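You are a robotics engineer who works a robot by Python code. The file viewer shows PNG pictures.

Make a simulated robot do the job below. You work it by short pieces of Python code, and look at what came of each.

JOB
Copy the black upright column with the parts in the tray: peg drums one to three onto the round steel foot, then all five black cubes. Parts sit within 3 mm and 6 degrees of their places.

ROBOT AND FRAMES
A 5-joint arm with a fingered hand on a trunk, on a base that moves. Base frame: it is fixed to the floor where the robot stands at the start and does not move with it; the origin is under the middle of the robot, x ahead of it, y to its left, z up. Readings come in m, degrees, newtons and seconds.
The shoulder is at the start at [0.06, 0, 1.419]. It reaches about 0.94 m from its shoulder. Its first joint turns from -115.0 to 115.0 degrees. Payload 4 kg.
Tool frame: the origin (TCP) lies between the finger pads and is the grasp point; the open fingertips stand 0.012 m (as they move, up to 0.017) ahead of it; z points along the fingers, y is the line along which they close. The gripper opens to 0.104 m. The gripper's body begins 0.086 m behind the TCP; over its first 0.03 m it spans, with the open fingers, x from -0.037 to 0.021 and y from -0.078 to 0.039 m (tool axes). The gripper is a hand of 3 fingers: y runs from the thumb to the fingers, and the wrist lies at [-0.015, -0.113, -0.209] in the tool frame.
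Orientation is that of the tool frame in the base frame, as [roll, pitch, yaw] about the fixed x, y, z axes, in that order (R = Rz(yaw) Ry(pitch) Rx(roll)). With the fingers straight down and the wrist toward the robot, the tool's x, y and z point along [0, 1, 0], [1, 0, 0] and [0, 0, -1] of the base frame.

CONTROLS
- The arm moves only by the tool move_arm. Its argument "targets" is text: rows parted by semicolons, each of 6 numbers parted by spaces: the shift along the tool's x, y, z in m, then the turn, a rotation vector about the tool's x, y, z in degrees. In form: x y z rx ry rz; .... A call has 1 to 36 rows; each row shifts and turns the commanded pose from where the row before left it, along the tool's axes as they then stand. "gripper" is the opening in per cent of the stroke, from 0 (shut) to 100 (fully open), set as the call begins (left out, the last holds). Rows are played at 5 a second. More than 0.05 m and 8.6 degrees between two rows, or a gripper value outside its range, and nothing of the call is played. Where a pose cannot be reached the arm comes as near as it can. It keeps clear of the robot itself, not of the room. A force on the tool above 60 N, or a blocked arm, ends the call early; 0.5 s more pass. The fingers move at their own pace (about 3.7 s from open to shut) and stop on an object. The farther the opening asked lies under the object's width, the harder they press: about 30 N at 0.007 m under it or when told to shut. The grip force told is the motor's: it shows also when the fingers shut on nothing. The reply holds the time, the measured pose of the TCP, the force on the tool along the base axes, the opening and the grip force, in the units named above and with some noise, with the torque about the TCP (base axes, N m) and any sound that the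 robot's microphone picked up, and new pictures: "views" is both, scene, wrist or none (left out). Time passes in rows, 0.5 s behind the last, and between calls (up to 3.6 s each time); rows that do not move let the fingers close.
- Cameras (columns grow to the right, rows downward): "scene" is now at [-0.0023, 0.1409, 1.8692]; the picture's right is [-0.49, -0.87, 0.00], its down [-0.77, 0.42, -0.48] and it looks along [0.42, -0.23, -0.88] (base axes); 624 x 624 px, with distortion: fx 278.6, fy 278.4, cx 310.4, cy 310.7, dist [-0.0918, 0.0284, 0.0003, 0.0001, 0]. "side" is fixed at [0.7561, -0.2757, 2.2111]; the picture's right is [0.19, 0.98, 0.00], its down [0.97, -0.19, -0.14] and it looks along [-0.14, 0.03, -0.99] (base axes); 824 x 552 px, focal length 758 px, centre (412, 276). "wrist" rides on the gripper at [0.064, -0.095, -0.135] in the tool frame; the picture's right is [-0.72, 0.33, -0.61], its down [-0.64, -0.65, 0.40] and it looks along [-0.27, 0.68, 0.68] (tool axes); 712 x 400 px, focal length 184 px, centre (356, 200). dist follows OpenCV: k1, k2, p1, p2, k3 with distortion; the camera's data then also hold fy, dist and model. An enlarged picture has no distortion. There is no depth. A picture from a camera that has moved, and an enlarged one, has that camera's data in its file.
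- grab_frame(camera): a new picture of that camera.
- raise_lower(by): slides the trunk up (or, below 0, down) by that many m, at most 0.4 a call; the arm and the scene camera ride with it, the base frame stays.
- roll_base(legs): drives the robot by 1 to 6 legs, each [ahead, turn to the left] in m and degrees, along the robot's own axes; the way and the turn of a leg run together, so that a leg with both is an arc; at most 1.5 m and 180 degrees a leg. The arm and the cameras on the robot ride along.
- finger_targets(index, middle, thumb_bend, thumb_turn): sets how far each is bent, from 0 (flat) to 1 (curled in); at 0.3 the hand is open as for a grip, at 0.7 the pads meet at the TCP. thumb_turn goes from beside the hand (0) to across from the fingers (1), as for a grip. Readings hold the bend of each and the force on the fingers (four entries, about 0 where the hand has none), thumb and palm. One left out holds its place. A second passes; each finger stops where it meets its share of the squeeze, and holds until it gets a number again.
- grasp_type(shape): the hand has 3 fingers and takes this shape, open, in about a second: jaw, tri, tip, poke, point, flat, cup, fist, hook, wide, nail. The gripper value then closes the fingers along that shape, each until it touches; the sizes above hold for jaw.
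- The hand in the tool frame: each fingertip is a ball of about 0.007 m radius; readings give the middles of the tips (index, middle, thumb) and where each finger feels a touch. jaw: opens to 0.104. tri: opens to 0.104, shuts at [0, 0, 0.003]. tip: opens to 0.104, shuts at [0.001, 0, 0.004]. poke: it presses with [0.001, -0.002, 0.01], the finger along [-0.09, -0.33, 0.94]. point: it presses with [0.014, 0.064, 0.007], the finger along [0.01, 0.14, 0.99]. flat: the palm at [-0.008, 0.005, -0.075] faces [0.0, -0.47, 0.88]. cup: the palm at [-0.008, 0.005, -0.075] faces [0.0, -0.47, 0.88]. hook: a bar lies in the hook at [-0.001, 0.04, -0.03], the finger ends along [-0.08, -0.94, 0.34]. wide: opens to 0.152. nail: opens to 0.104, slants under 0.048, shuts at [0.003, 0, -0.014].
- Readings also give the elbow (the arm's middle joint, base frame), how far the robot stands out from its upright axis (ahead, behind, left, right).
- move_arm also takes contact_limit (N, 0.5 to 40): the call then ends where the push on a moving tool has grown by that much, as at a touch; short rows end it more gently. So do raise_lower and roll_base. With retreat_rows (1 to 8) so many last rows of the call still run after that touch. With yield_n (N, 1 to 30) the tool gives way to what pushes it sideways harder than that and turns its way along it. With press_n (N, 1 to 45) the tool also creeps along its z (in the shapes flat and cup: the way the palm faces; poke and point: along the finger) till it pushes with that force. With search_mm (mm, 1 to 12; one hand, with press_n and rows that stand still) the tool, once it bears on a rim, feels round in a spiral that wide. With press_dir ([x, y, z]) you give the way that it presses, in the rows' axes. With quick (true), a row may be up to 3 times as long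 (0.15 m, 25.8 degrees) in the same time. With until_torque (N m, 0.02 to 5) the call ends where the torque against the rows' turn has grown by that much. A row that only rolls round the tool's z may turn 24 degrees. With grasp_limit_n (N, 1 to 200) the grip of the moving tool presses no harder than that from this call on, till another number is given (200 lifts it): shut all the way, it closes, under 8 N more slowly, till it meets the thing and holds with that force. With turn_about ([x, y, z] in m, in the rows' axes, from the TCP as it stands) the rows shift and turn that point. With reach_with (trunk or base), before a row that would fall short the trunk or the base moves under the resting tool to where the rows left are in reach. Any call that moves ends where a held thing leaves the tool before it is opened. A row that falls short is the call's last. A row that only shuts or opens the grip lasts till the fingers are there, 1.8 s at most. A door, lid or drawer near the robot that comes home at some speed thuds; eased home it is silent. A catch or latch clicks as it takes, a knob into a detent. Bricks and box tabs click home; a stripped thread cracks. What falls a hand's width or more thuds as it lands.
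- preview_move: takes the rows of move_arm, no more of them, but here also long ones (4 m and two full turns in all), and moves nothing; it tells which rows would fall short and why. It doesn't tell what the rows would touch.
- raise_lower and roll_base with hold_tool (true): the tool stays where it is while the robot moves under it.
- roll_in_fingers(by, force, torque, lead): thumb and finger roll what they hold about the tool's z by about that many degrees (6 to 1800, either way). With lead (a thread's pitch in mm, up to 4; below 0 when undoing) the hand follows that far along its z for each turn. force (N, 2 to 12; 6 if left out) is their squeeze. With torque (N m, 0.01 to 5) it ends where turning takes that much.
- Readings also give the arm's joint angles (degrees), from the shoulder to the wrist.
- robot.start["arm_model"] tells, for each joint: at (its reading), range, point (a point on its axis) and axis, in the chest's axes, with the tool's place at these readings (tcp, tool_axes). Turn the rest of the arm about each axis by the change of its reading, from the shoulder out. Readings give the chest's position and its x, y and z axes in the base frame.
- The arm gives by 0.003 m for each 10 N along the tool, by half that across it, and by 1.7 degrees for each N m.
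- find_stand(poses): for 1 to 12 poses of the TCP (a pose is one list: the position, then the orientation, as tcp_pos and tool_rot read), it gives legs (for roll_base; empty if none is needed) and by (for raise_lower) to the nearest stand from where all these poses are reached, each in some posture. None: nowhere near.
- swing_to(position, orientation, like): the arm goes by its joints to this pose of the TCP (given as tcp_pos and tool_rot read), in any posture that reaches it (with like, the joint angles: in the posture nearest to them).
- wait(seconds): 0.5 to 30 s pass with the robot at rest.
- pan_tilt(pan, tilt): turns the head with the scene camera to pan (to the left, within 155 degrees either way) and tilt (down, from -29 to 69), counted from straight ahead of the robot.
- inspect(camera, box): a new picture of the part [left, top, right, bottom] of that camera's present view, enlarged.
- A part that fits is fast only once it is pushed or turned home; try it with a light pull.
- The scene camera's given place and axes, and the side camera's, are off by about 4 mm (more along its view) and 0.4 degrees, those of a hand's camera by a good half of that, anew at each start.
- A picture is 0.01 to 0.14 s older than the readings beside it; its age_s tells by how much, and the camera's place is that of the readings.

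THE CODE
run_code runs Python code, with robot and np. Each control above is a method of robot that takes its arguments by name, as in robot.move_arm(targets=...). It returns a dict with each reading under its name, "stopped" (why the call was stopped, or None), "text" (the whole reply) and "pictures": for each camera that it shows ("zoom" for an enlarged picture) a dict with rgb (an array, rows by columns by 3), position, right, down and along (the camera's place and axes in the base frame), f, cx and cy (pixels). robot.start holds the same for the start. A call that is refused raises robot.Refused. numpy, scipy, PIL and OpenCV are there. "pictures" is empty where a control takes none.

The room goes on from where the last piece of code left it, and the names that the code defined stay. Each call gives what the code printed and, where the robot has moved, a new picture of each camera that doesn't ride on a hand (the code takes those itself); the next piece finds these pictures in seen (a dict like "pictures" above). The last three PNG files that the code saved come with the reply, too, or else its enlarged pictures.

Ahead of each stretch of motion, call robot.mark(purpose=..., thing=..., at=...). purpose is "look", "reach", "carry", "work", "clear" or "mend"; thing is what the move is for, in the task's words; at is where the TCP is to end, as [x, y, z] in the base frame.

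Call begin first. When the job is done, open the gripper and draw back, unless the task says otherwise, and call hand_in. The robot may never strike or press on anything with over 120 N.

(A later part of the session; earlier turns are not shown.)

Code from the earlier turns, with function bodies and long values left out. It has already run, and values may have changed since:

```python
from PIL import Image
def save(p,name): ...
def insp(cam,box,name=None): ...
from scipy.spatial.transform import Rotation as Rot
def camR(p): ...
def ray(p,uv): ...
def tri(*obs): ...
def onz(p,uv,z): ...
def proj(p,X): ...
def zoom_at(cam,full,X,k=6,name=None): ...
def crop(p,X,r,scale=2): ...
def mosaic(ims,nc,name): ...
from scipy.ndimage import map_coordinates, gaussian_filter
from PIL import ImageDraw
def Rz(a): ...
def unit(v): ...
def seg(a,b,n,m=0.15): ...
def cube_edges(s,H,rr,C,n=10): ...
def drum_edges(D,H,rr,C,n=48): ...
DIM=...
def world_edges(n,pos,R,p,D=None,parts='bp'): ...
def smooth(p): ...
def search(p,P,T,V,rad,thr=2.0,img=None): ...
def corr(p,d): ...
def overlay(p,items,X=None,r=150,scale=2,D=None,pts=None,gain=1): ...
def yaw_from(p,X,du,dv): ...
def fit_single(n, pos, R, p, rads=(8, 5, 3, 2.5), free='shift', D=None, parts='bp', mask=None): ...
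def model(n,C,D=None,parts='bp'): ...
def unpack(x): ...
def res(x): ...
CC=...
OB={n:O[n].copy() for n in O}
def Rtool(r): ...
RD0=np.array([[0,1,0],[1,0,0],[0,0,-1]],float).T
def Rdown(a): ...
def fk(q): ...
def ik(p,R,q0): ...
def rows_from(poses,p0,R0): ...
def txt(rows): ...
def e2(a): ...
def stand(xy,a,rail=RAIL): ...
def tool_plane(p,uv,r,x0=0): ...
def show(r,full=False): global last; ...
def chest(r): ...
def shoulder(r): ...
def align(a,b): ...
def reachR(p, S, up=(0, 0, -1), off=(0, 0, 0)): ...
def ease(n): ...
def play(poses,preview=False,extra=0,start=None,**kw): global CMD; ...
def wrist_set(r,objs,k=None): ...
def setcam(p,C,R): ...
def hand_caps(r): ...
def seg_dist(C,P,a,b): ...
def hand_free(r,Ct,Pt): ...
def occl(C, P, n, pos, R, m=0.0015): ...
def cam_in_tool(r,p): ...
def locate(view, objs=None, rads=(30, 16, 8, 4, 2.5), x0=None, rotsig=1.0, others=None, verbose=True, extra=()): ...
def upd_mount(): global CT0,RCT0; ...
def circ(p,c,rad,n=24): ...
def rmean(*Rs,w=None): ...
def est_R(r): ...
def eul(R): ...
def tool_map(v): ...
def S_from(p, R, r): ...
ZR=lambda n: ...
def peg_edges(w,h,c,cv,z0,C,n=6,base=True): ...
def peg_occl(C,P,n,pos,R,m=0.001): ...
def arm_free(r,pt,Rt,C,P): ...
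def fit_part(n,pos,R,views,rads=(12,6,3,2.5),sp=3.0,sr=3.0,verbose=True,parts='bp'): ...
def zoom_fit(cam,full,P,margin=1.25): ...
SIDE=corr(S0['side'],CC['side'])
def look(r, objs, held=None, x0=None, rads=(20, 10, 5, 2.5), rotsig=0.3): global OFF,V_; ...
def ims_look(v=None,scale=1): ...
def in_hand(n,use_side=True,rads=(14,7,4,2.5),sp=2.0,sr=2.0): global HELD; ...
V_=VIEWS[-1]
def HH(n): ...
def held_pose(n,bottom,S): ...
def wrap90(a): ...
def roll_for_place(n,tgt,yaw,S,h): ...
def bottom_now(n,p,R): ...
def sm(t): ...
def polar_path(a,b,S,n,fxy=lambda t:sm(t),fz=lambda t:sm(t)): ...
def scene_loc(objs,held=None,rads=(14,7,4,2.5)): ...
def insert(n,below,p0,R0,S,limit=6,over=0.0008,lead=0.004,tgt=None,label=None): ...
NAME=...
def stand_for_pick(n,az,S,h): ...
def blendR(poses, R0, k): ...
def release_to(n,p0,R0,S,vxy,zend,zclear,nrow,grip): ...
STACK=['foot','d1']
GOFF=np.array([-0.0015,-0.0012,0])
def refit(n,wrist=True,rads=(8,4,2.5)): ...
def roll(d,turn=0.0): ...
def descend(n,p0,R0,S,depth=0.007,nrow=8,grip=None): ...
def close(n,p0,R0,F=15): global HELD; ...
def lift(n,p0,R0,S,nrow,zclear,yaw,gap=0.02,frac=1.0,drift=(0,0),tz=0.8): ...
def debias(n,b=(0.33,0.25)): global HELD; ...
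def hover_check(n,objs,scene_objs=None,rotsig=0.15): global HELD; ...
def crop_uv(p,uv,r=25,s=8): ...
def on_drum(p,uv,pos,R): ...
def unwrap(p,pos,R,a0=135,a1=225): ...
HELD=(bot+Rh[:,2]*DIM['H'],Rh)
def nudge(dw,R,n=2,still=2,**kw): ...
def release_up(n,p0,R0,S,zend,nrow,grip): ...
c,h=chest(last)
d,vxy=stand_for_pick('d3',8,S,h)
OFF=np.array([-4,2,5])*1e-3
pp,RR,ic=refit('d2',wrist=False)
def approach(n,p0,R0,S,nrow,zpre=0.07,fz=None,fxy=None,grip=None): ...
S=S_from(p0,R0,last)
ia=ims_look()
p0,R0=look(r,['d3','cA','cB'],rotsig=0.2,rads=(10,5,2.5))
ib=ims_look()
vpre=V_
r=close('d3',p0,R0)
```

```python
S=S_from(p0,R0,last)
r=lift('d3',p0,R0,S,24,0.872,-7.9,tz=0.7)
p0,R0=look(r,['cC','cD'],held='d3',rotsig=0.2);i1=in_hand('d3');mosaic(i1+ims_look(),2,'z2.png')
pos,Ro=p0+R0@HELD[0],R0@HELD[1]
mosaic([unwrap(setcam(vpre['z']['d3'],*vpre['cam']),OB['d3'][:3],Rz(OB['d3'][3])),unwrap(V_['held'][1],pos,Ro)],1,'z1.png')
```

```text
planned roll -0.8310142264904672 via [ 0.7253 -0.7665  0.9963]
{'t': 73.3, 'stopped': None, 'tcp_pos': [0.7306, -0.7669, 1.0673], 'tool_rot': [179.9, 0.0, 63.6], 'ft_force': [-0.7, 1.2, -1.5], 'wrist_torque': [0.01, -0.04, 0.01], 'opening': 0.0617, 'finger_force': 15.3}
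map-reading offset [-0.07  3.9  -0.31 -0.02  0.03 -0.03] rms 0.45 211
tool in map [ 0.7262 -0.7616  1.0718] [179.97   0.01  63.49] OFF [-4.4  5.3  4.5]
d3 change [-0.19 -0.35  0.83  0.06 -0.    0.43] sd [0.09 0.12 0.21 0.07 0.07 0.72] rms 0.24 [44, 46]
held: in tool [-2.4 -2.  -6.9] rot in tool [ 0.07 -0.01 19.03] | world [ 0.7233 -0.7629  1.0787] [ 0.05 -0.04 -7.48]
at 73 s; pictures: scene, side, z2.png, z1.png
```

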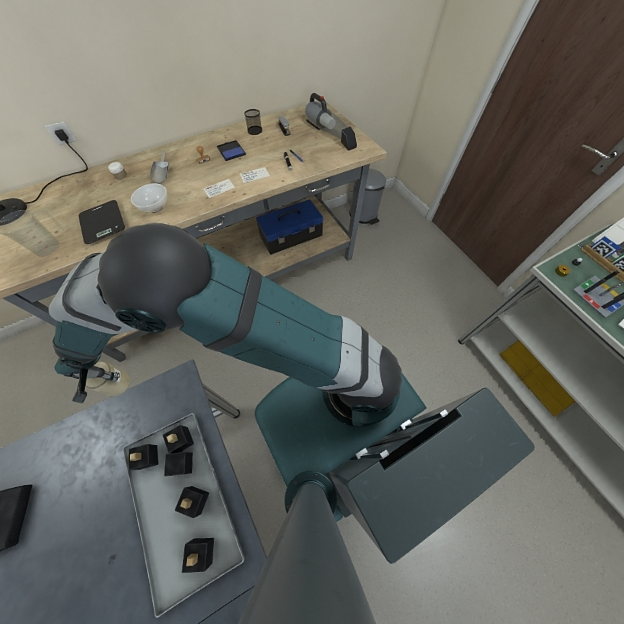

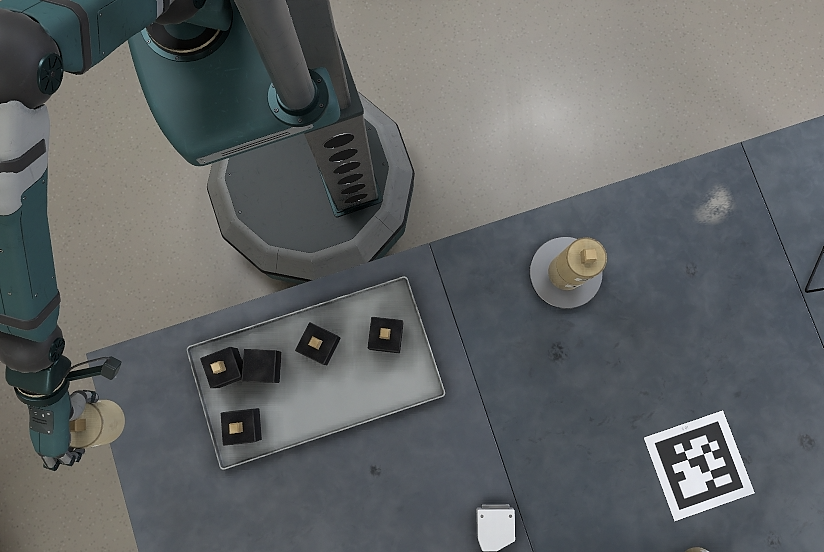

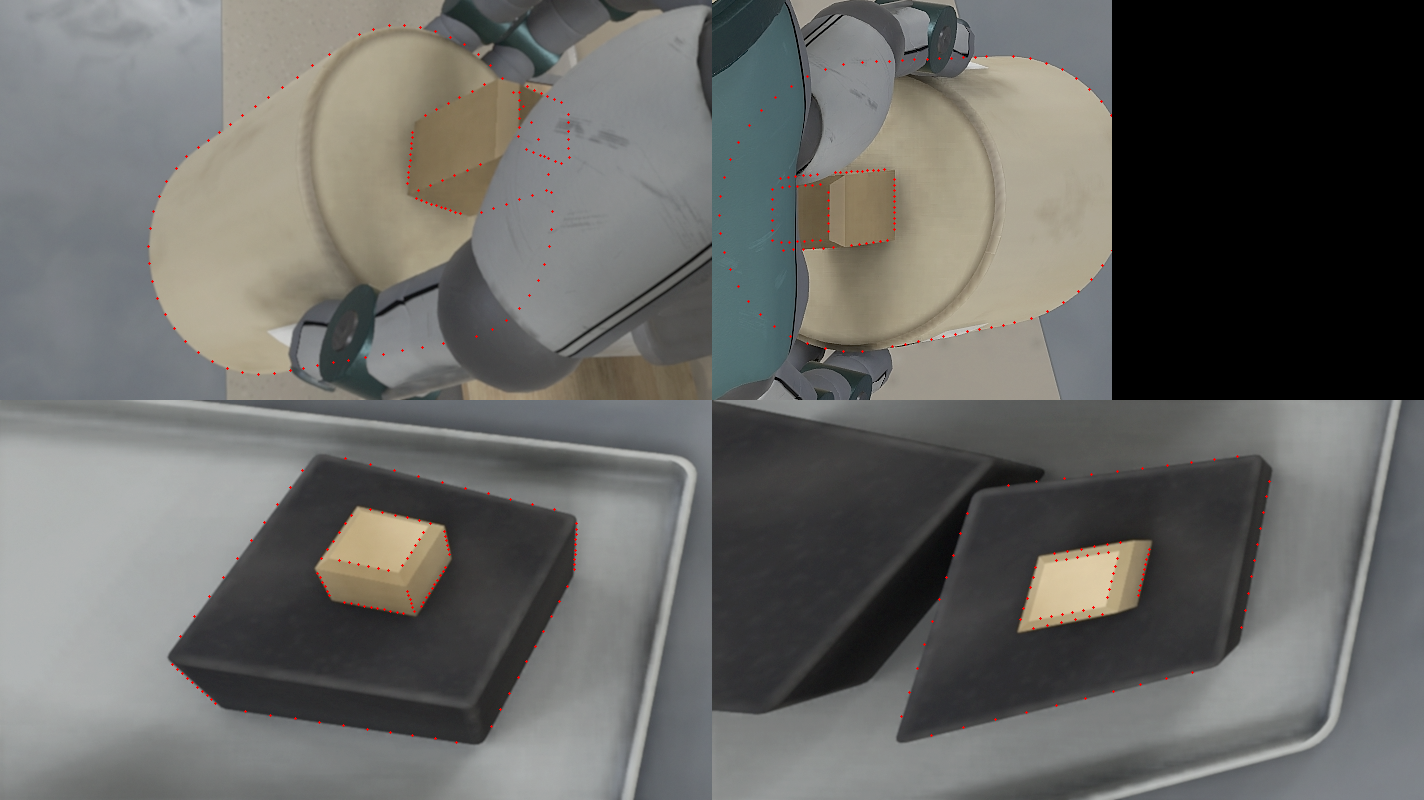

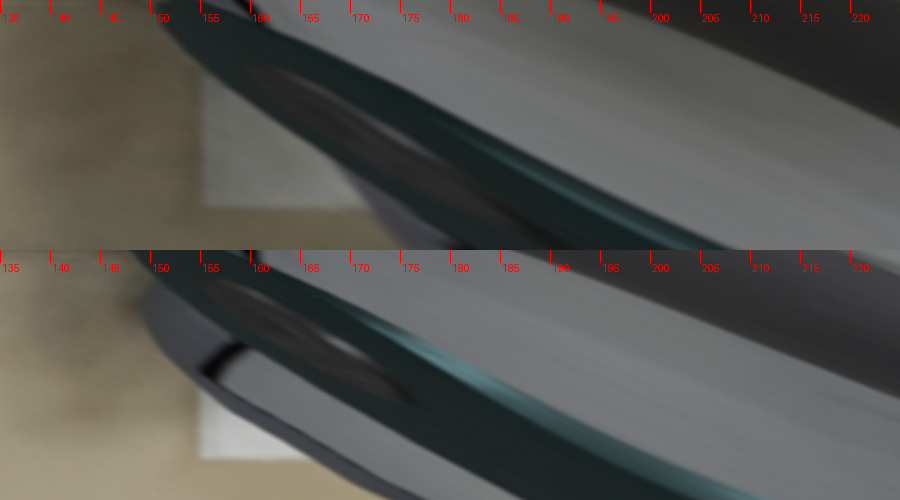

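```python
OFF_FOOT=np.array([-1.5,-0.8,5.0])*1e-3
def setheld(n,e):
    global HELD
    bot=HELD[0]-HELD[1][:,2]*HH(n);R=RD0.T@Rot.from_euler('xyz',e,degrees=True).as_matrix();HELD=(bot+R[:,2]*HH(n),R)
setheld('d3',[0.07,0,18.8]);H_lift=HELD
c,h=chest(last);d=roll_for_place('d3',OB['d2'][:3],-7.9,shoulder(last)+OFF_FOOT[:2],h)
r=roll(d);OFF=OFF_FOOT.copy()
p0,R0=hover_check('d3',['d2','d1','foot','tag'],['d2','d1','foot','tag','cD'])
S=S_from(p0,R0,last);print(eul(held_pose('d3',OB['d2'][:3],S)[1]@HELD[1]),HELD[0],eul(RD0@HELD[1]))
print('with the pose from the lift',(p0+R0@(H_lift[0]-H_lift[1][:,2]*DIM['H'])-OB['d2'][:3])*1e3)
```

```text
{'t': 77.7, 'stopped': None, 'tcp_pos': [0.611, 0.0445, 1.0679], 'tool_rot': [179.9, 0.0, 63.3], 'ft_force': [-0.9, -0.8, -3.1], 'wrist_torque': [0.02, 0.01, 0.0], 'opening': 0.0617, 'finger_force': 15.0}
asked -0.8377 rolled -0.8253 side 0.0012 [0.0411, 0.3738, -81.8]
map-reading offset [ 1.48  0.79 -2.45 -0.04 -0.08  0.01] rms 0.57 165
tool in map [0.6112 0.0444 1.0706] [179.85   0.    63.33] OFF [ 0.2 -0.1  2.7]
d3 change [ 0.26  0.24  0.13  0.21 -0.03  1.26] sd [0.16 0.21 0.21 0.16 0.13 1.15] rms 0.50 [45, 31]
held: in tool [-2.1 -1.9 -7. ] rot in tool [ 0.28 -0.   20.06] | world [0.6086 0.0434 1.0776] [ 0.23 -0.14 -6.61]
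bottom - top [  2.26 -12.29  49.4 ]
scene [ 1.06  3.13 -0.25 -0.11 -0.24 -0.04] rms 0.39 [86, 38, 37, 40, 0]
d3 change [ 0.33 -0.24 -0.98  0.39  0.4  -0.  ] sd [0.25 0.41 0.24 0.34 0.22 2.  ] rms 0.45 [31, 42]
[  2.   -11.97  48.43] [ 0.57  0.3  -6.61]
d3 change [-0.09  0.08 -0.53 -0.03 -0.01 -3.04] sd [0.16 0.21 0.23 0.16 0.13 0.79] rms 0.52 [43, 31, 43]
[  2.2  -12.26  48.87] [ 0.21 -0.15 -9.66]
[-0.      0.     -8.3481] [-0.0021 -0.002  -0.0065] [ 0.2489 -0.0091 17.0103]
with the pose from the lift [  1.9709 -12.834   49.2727]
at 78 s; pictures: scene, side, z2.png
```

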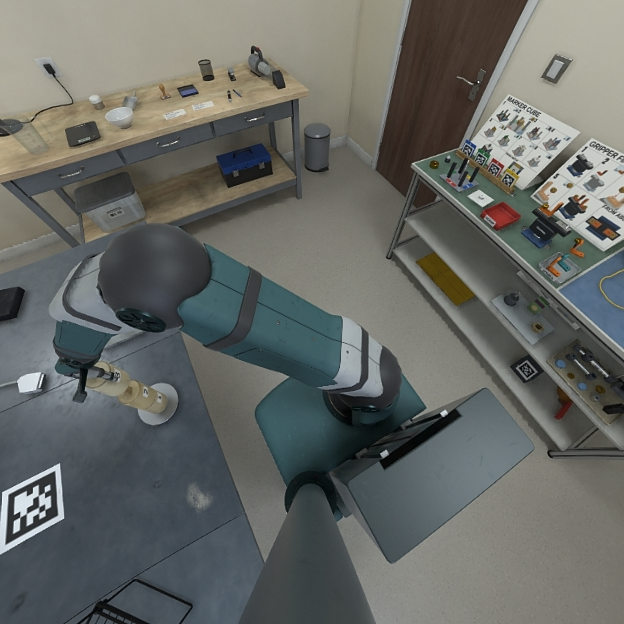

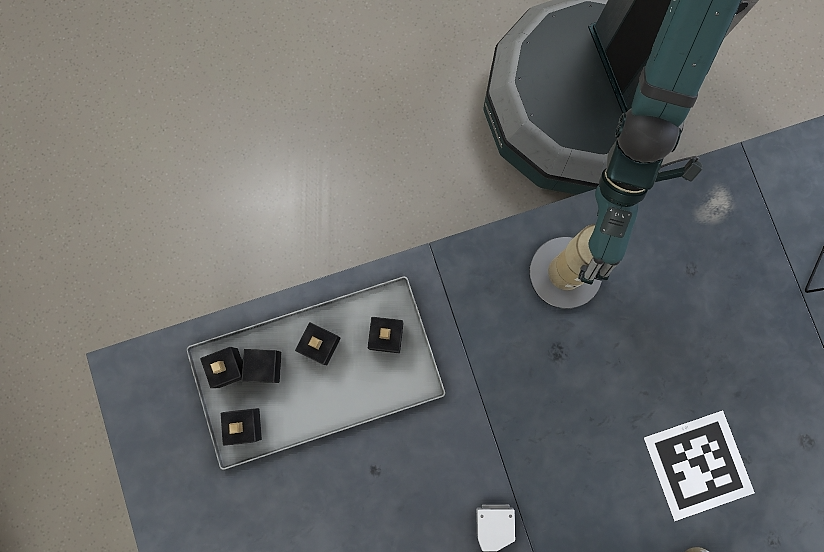

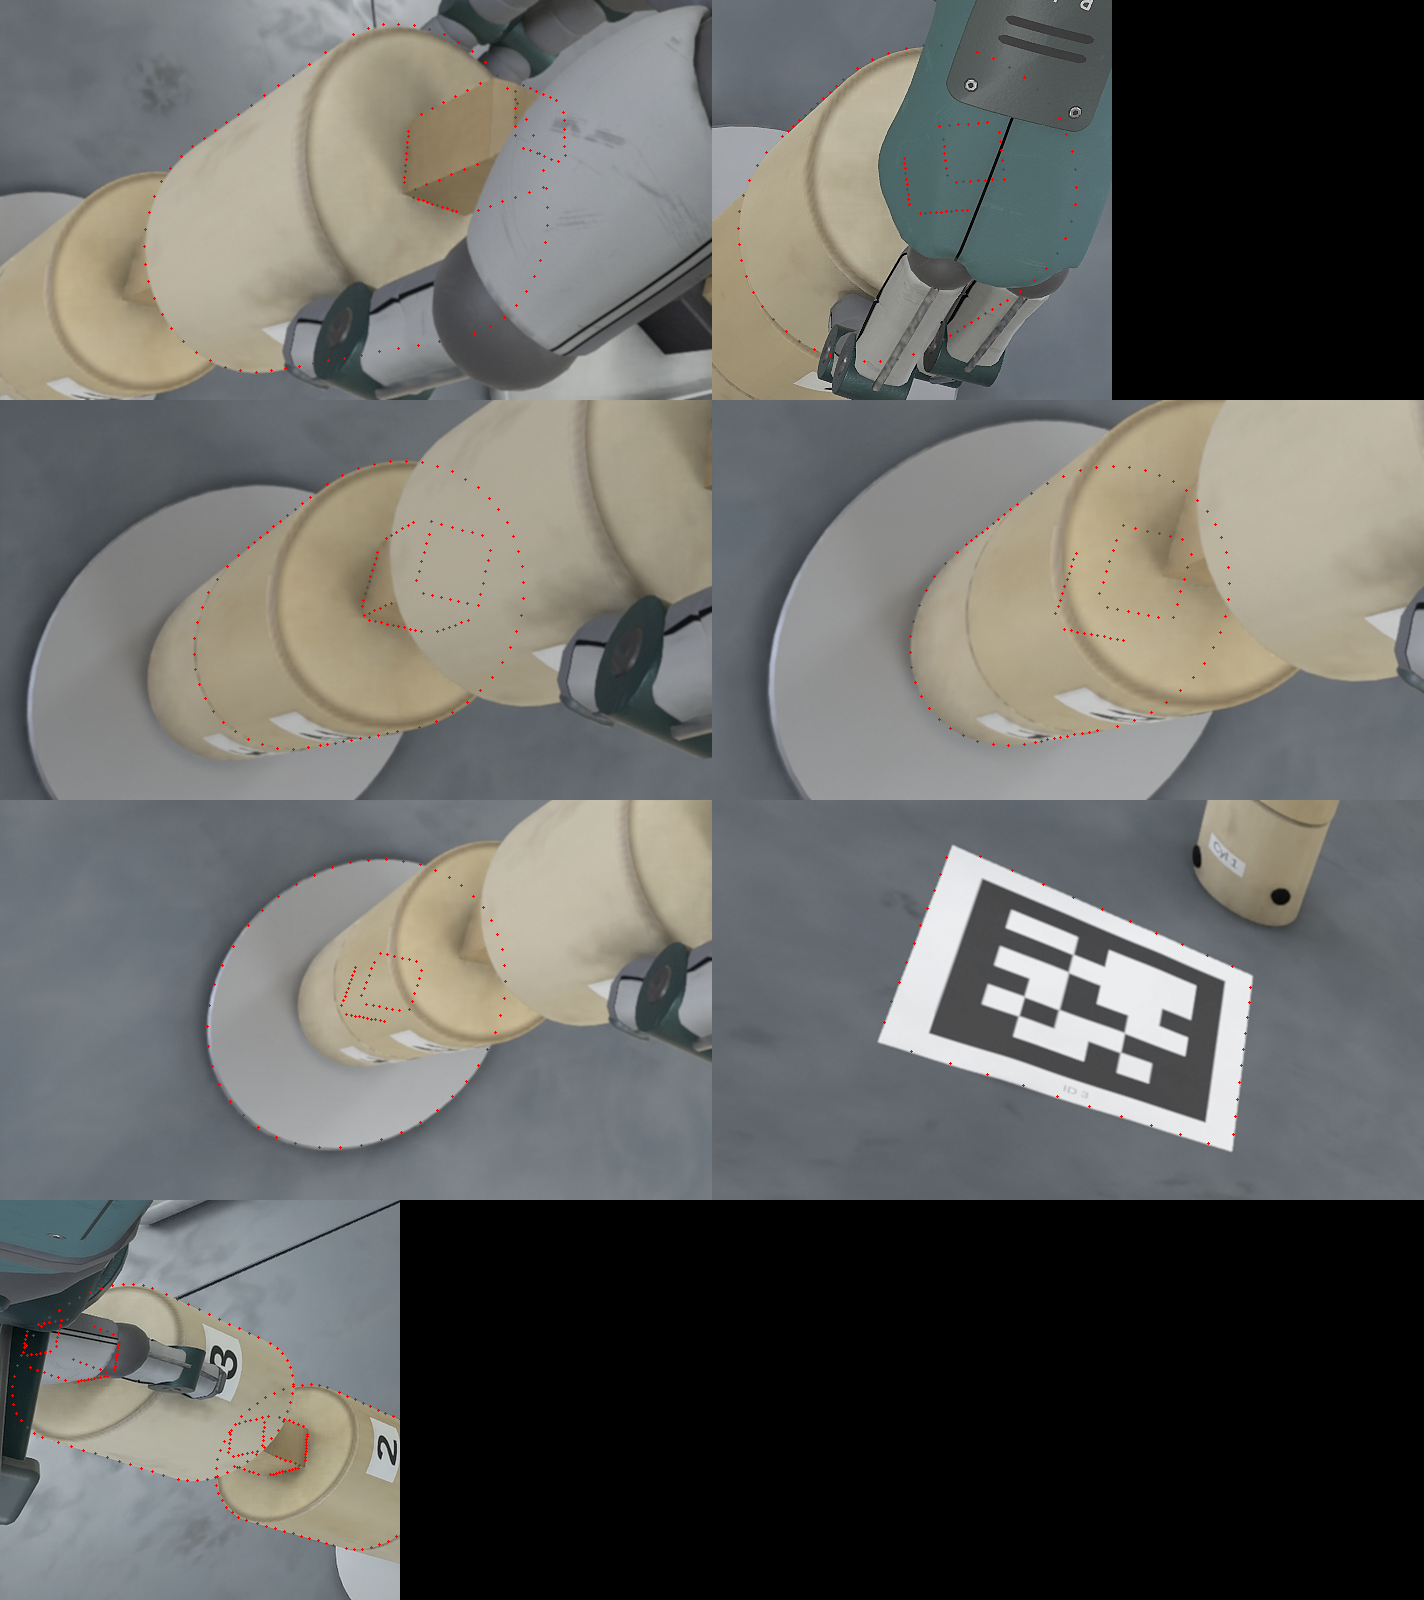

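```python
def insert(n,below,p0,R0,S,limit=7,over=0.0015,lead=0.004,tgt=None):
    tgt=OB[below][:3] if tgt is None else tgt;b=bottom_now(n,p0,R0);h0=b[2]-tgt[2];hp=0.032+lead
    n1=max(4,int(np.ceil(np.hypot(h0-hp,np.linalg.norm((b-tgt)[:2]))/0.004)));hs=list(np.linspace(h0,hp,n1+1)[1:])+[0.0335,0.031,0.0285,0.026,0.022,0.0175,0.013,0.009,0.0055,0.003,0.001,-over/2,-over]
    Rg=held_pose(n,tgt,S)[1];rv=Rot.from_matrix(Rg@R0.T).as_rotvec();off=HELD[0]-HELD[1][:,2]*HH(n);poses=[]
    for i,hh in enumerate(hs):
        u=min(1,(i+1)/n1);u=1-(1-u)**2;R=Rot.from_rotvec(rv*u).as_matrix()@R0;q=np.r_[b[:2]+(tgt[:2]-b[:2])*u,tgt[2]+hh];poses.append((q-R@off,R))
    robot.mark(purpose='carry',thing=NAME[n],at=[float(v) for v in poses[-1][0]-OFF])
    print('yaw at goal',eul(Rg@HELD[1]).round(2));z0=last['tcp_pos'][2]
    r=show(play(poses,start=(p0,R0),contact_limit=limit,views='wrist'));print('went down',z0-r['tcp_pos'][2],'of',h0);print(r['text'][-200:]);return r
def set_bottom(n,dmm,e):
    global HELD
    Rh=RD0.T@Rot.from_euler('xyz',e,degrees=True).as_matrix();bot=R0.T@(OB[STACK[-1]][:3]+np.array(dmm)*1e-3-p0);HELD=(bot+Rh[:,2]*HH(n),Rh)
set_bottom('d3',[2.05,-12.35,49.5],[-0.1,0,18.8])
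r=insert('d3','d2',p0,R0,S)
p0,R0=look(r,['d2','d1','foot','tag'],held='d3',rotsig=0.15,rads=(10,5,2.5));print('bottom - top (as held)',(bottom_now('d3',p0,R0)-OB['d2'][:3])*1e3);i1=in_hand('d3',rads=(6,4,2.5));print('bottom - top',(bottom_now('d3',p0,R0)-OB['d2'][:3])*1e3)
sf=robot.grab_frame(camera='scene')['pictures']['scene']
mosaic(i1,2,'z2.png');zoom_at('scene',sf,OB['d2'][:3],6,'z3.png');
```

```text
yaw at goal [ 0.    0.   -7.07]
{'t': 81.5, 'stopped': None, 'tcp_pos': [0.6116, 0.0575, 1.0195], 'tool_rot': [180.0, -0.2, 64.0], 'ft_force': [-0.8, 0.3, 4.1], 'wrist_torque': [-0.02, 0.03, 0.02], 'opening': 0.0624, 'finger_force': 15.6}
went down 0.0484 of 0.04949999999999999
]
stands out: [0.445, 0.286, 0.574, 0.326]
chest position: [0.0433, 0.3701, 1.2585]
chest axes: [[0.1402, -0.9901, 0.0002], [0.9901, 0.1402, 0.0], [-0.0001, 0.0002, 1.0]]
head pan, tilt: [-29.1, 61.1]
map-reading offset [-1.95 -0.86  1.15  0.01 -0.06 -0.05] rms 0.50 143
tool in map [0.6099 0.0565 1.0234] [179.96  -0.25  63.93] OFF [-1.7 -1.   3.9]
bottom - top (as held) [0.7889 0.1023 2.286 ]
d3 change [-0.07 -0.77  0.01  0.04  0.15  0.43] sd [0.14 0.17 0.2  0.14 0.12 1.16] rms 0.40 [46, 30]
held: in tool [-2.4 -1.9 -7.2] rot in tool [-0.07  0.15 19.23] | world [0.6071 0.0552 1.0305] [ 0.15  0.03 -6.84]
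bottom - top [ 0.5004 -0.6027  2.2914]
at 82 s; pictures: scene, side, z2.png, z3.png
```

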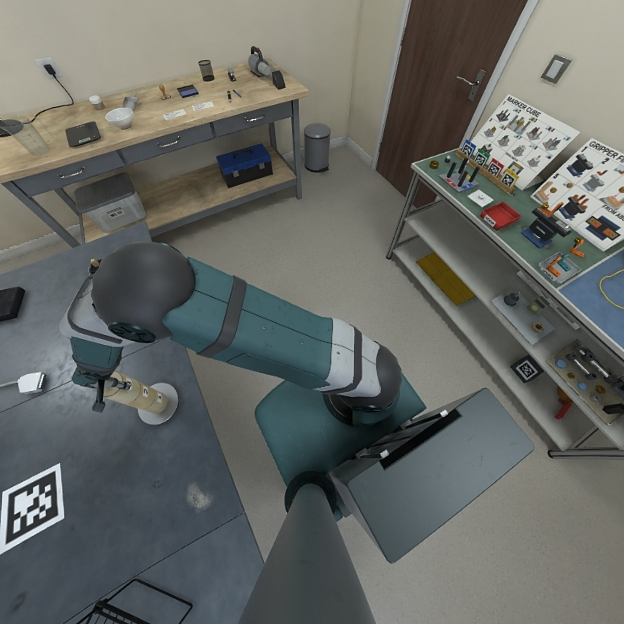

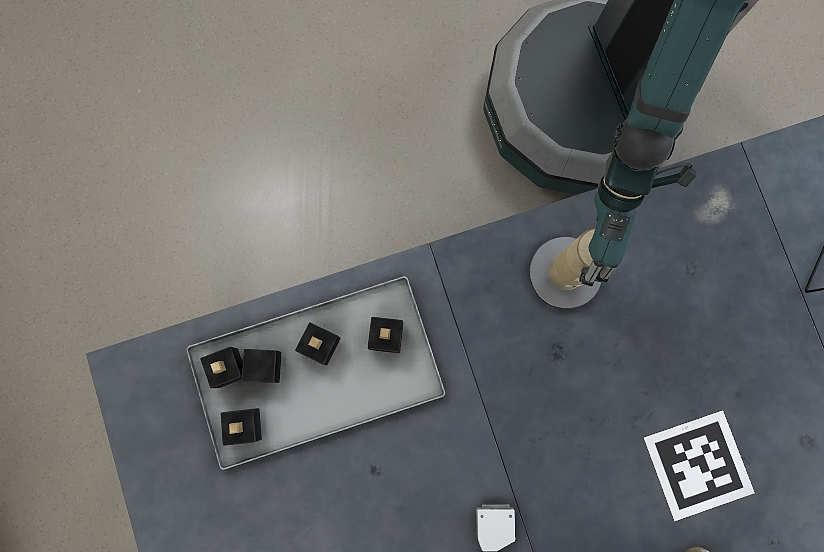

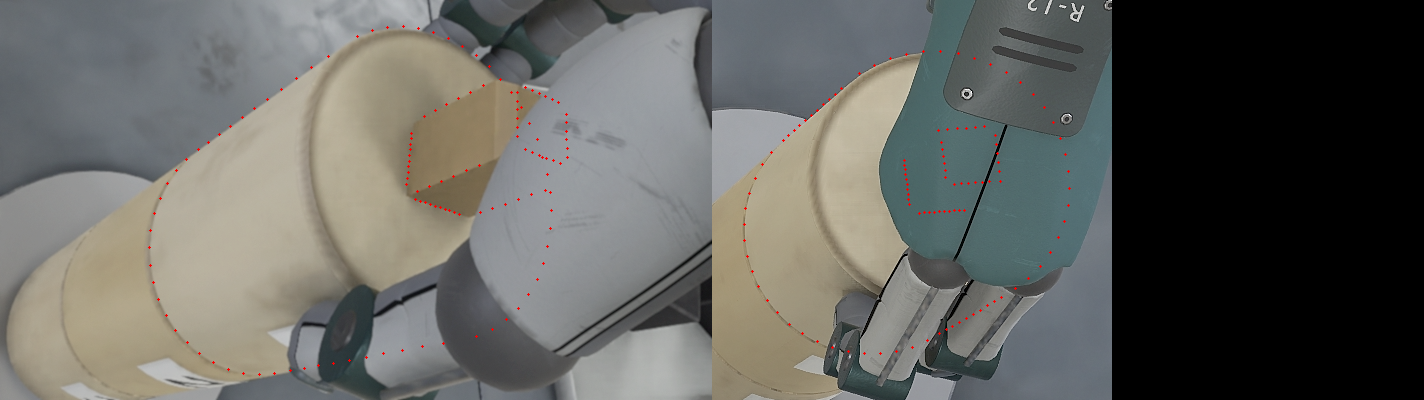

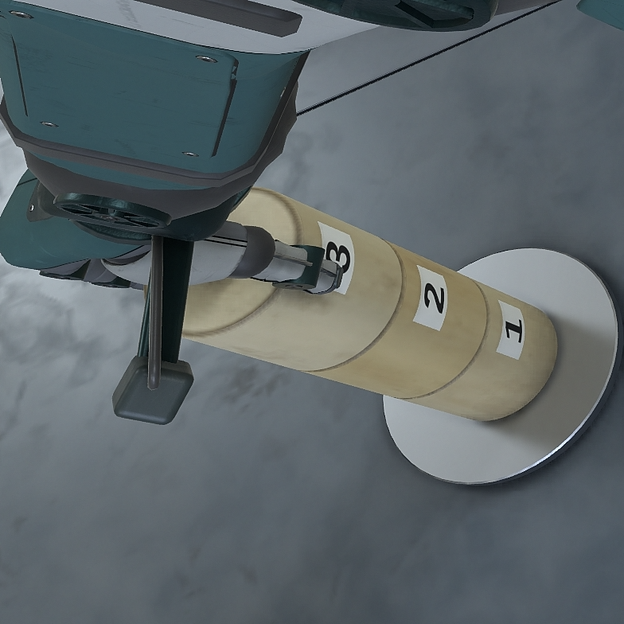

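```python
def unwrap2(p,xy,z0,z1,a0=100,a1=215):
    A,Z=np.meshgrid(np.radians(np.arange(a0,a1,0.25)),np.arange(z1,z0,-0.0002));X=np.stack([xy[0]+np.cos(A)*DIM['D']/2,xy[1]+np.sin(A)*DIM['D']/2,Z],-1).reshape(-1,3)
    uv=proj(p,X)-0.5;im=np.stack([map_coordinates(np.asarray(p['rgb'],float)[...,c],[uv[:,1],uv[:,0]],order=1) for c in range(3)],-1).reshape(A.shape+(3,));im=Image.fromarray(im.astype(np.uint8));d=ImageDraw.Draw(im)
    for k in range(4):
        for dz,col in ((0,(255,0,0)),(-0.0415,(0,0,255))):
            y=(z1-OB['foot'][2]-k*0.084-dz)/0.0002
            for x_ in range(0,460,40): d.line([(x_,y),(x_+8,y)],fill=col)
    return im
sf,sz=scene_loc(['d2','d1','foot','tag'],held='d3');c_=setcam(zoom_at('scene',sf,OB['d2'][:3]-[0,0,0.01],8),sf['position'],camR(sf))
g=setcam(V_['full'],*V_['cam']);a_=setcam(zoom_at('wrist',g,OB['d2'][:3]+[0,0,0.0],5),*V_['cam']);b_=corr(zoom_at('side',SIDE,OB['d2'][:3],7),CC['side'])
mosaic([unwrap2(c_,OB['d2'],0.77,1.035),unwrap2(a_,OB['d2'],0.77,1.035,70,185),unwrap2(b_,OB['d2'],0.77,1.035,-120,-5)],3,'z1.png')
overlay(c_,[],scale=2).save('z2.png');overlay(a_,[],scale=2).save('z3.png')
```

```text
scene [ 0.2   3.55 -1.12 -0.14 -0.3  -0.03] rms 0.41 [41, 38, 39, 40]
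at 82 s; pictures: z1.png, z2.png, z3.png
```

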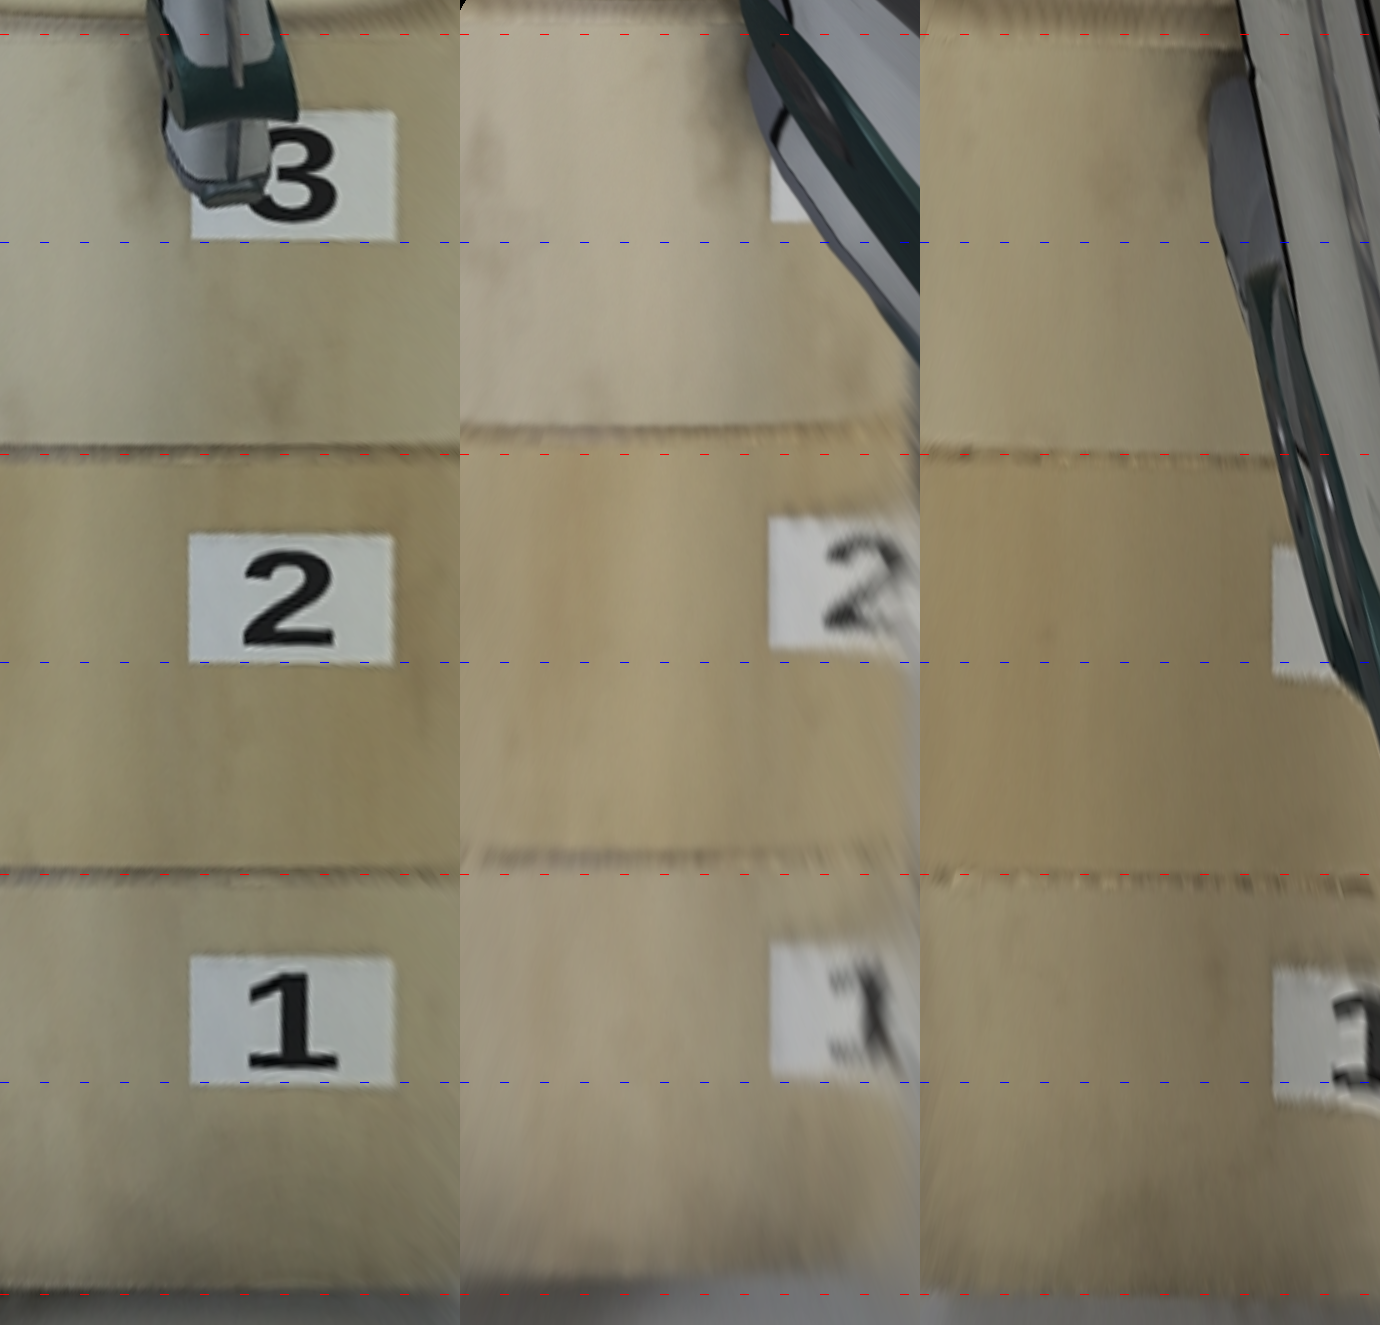

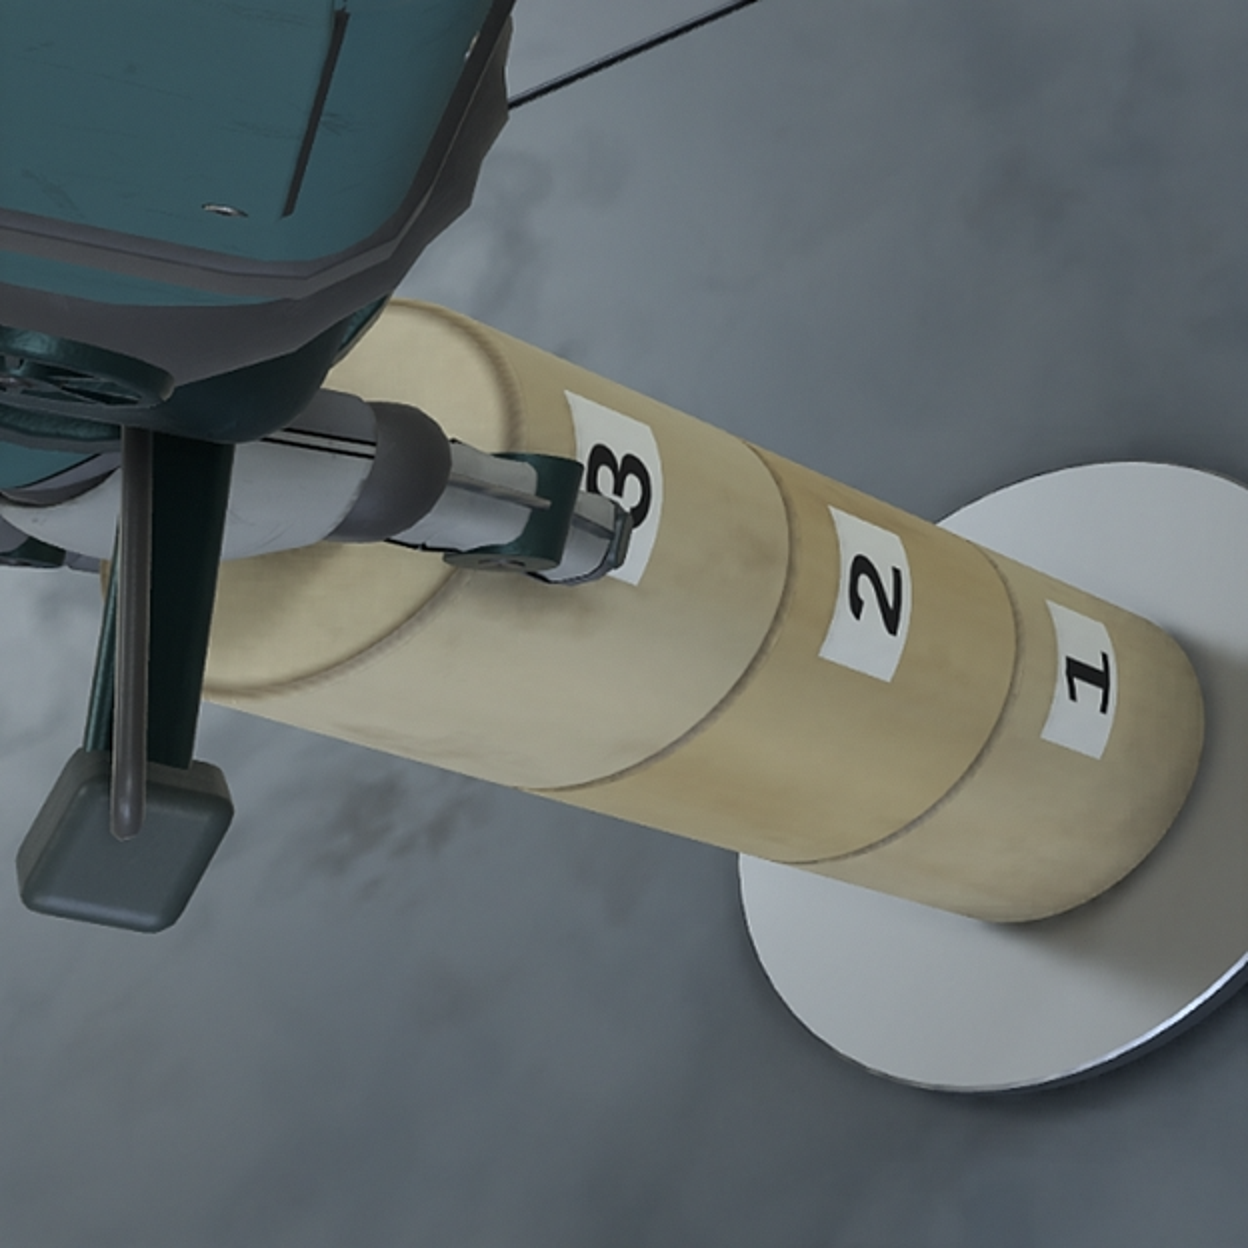

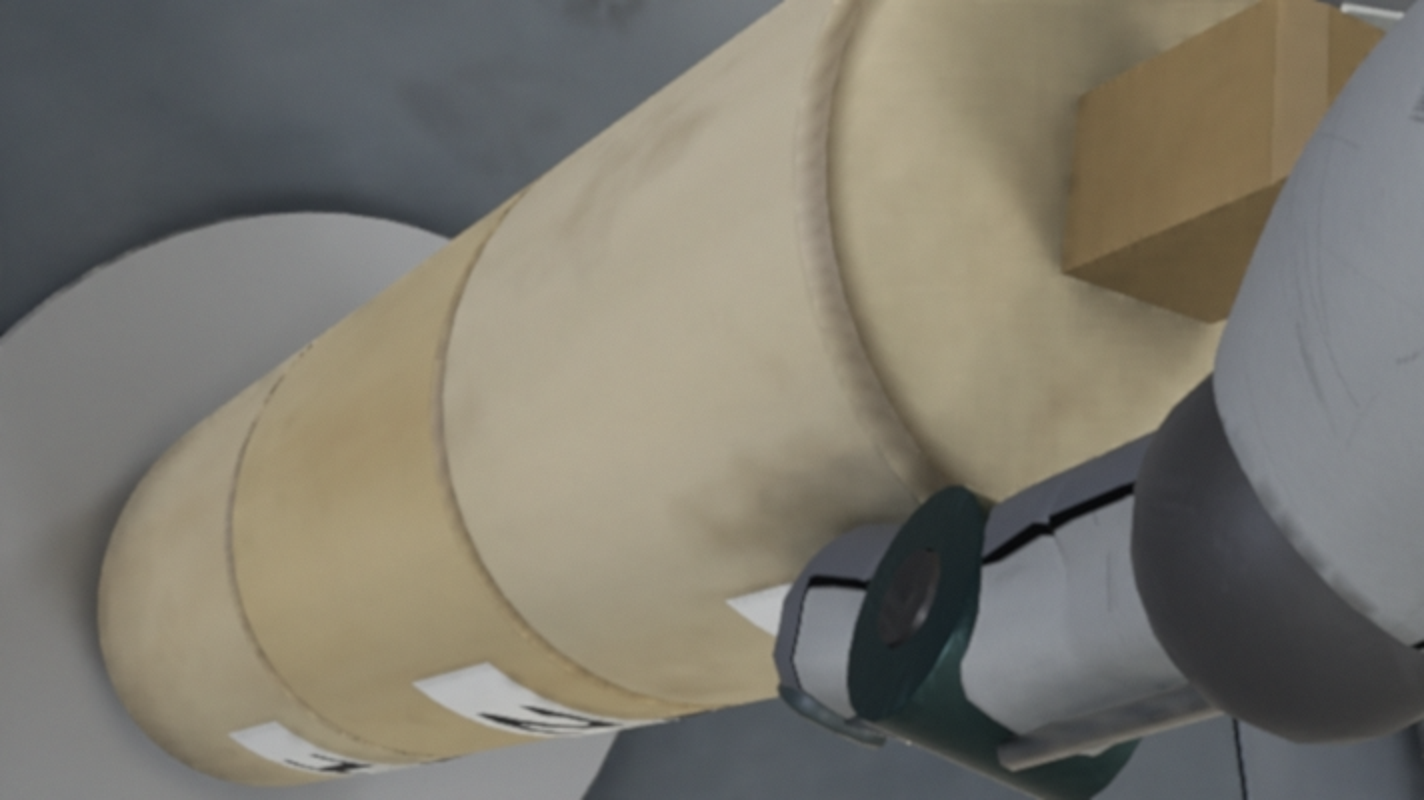

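```python
STACK.append('d3');OB['d3']=np.r_[OB['d2'][:2]+[0.0002,-0.0002],OB['d2'][2]+0.0843,-7.2]
S=S_from(p0,R0,last)
r=release_up('d3',p0,R0,S,1.10,6,84)
p0,R0=look(r,['d3','d2','d1','foot','tag'],rotsig=0.15,rads=(10,5,2.5));ia=ims_look()
c,h=chest(last);OFF_TRAY=np.array([-3.2,1.3,5.0])*1e-3
d,vxy=stand_for_pick('cA',OB['cA'][3],shoulder(last)+OFF_TRAY[:2],h)
robot.mark(purpose='reach',thing=NAME['cA'],at=[float(v) for v in OB['cA'][:3]-OFF_TRAY-[0,0,0.007]])
r=roll(d);OFF=OFF_TRAY.copy()
p0,R0=look(r,['cA','cB','cC'],rotsig=0.2);ib=ims_look()
pp,RR,ic=refit('d3',wrist=False);OB['d3']=np.r_[pp,eul(RR)[2]]
S=S_from(p0,R0,last);print('azimuth at the cube',eul(reachR(OB['cA'][:3],S,off=GOFF)[1])[2]-90,OB['cA'][3])
side_stack3=zoom_at('side',SIDE,OB['d2'][:3],6)
mosaic(ia[:2]+ib+ic,2,'z2.png')
```

```text
{'t': 85.0, 'stopped': None, 'tcp_pos': [0.6106, 0.0592, 1.0939], 'tool_rot': [179.9, 0.0, 64.3], 'ft_force': [-0.4, 0.1, -0.1], 'wrist_torque': [0.0, 0.01, -0.04], 'opening': 0.0889, 'finger_force': 0.0}
map-reading offset [-0.68  0.91 -2.24 -0.16 -0.13  0.02] rms 0.54 248
tool in map [0.6086 0.0588 1.096 ] [179.73   0.09  64.33] OFF [-2.  -0.4  2.1]
{'t': 88.0, 'stopped': None, 'tcp_pos': [0.6741, -0.3922, 1.0933], 'tool_rot': [-179.7, 0.2, 64.4], 'ft_force': [-1.4, 0.3, -0.6], 'wrist_torque': [-0.01, -0.03, -0.01], 'opening': 0.0889, 'finger_force': 0.0}
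asked 0.4612 rolled 0.4581 side 0.0021 [0.1074, -0.0797, -81.8]
map-reading offset [-0.04  0.3  -1.43  0.11 -0.02  0.  ] rms 0.45 242
tool in map [ 0.6709 -0.3903  1.0967] [-179.62    0.05   64.41] OFF [-3.2  1.9  3.4]
d3 change [-0.05  0.2   0.01 -0.04 -0.   -0.2 ] sd [0.04 0.05 0.1  0.04 0.04 0.64] rms 0.33 [112]
d3 rel. foot [ -0.05   0.25 252.55] [-0.04 -0.01 -7.4 ]
azimuth at the cube -18.171869271943933 -17.629329428775137
at 88 s; pictures: scene, side, z2.png
```

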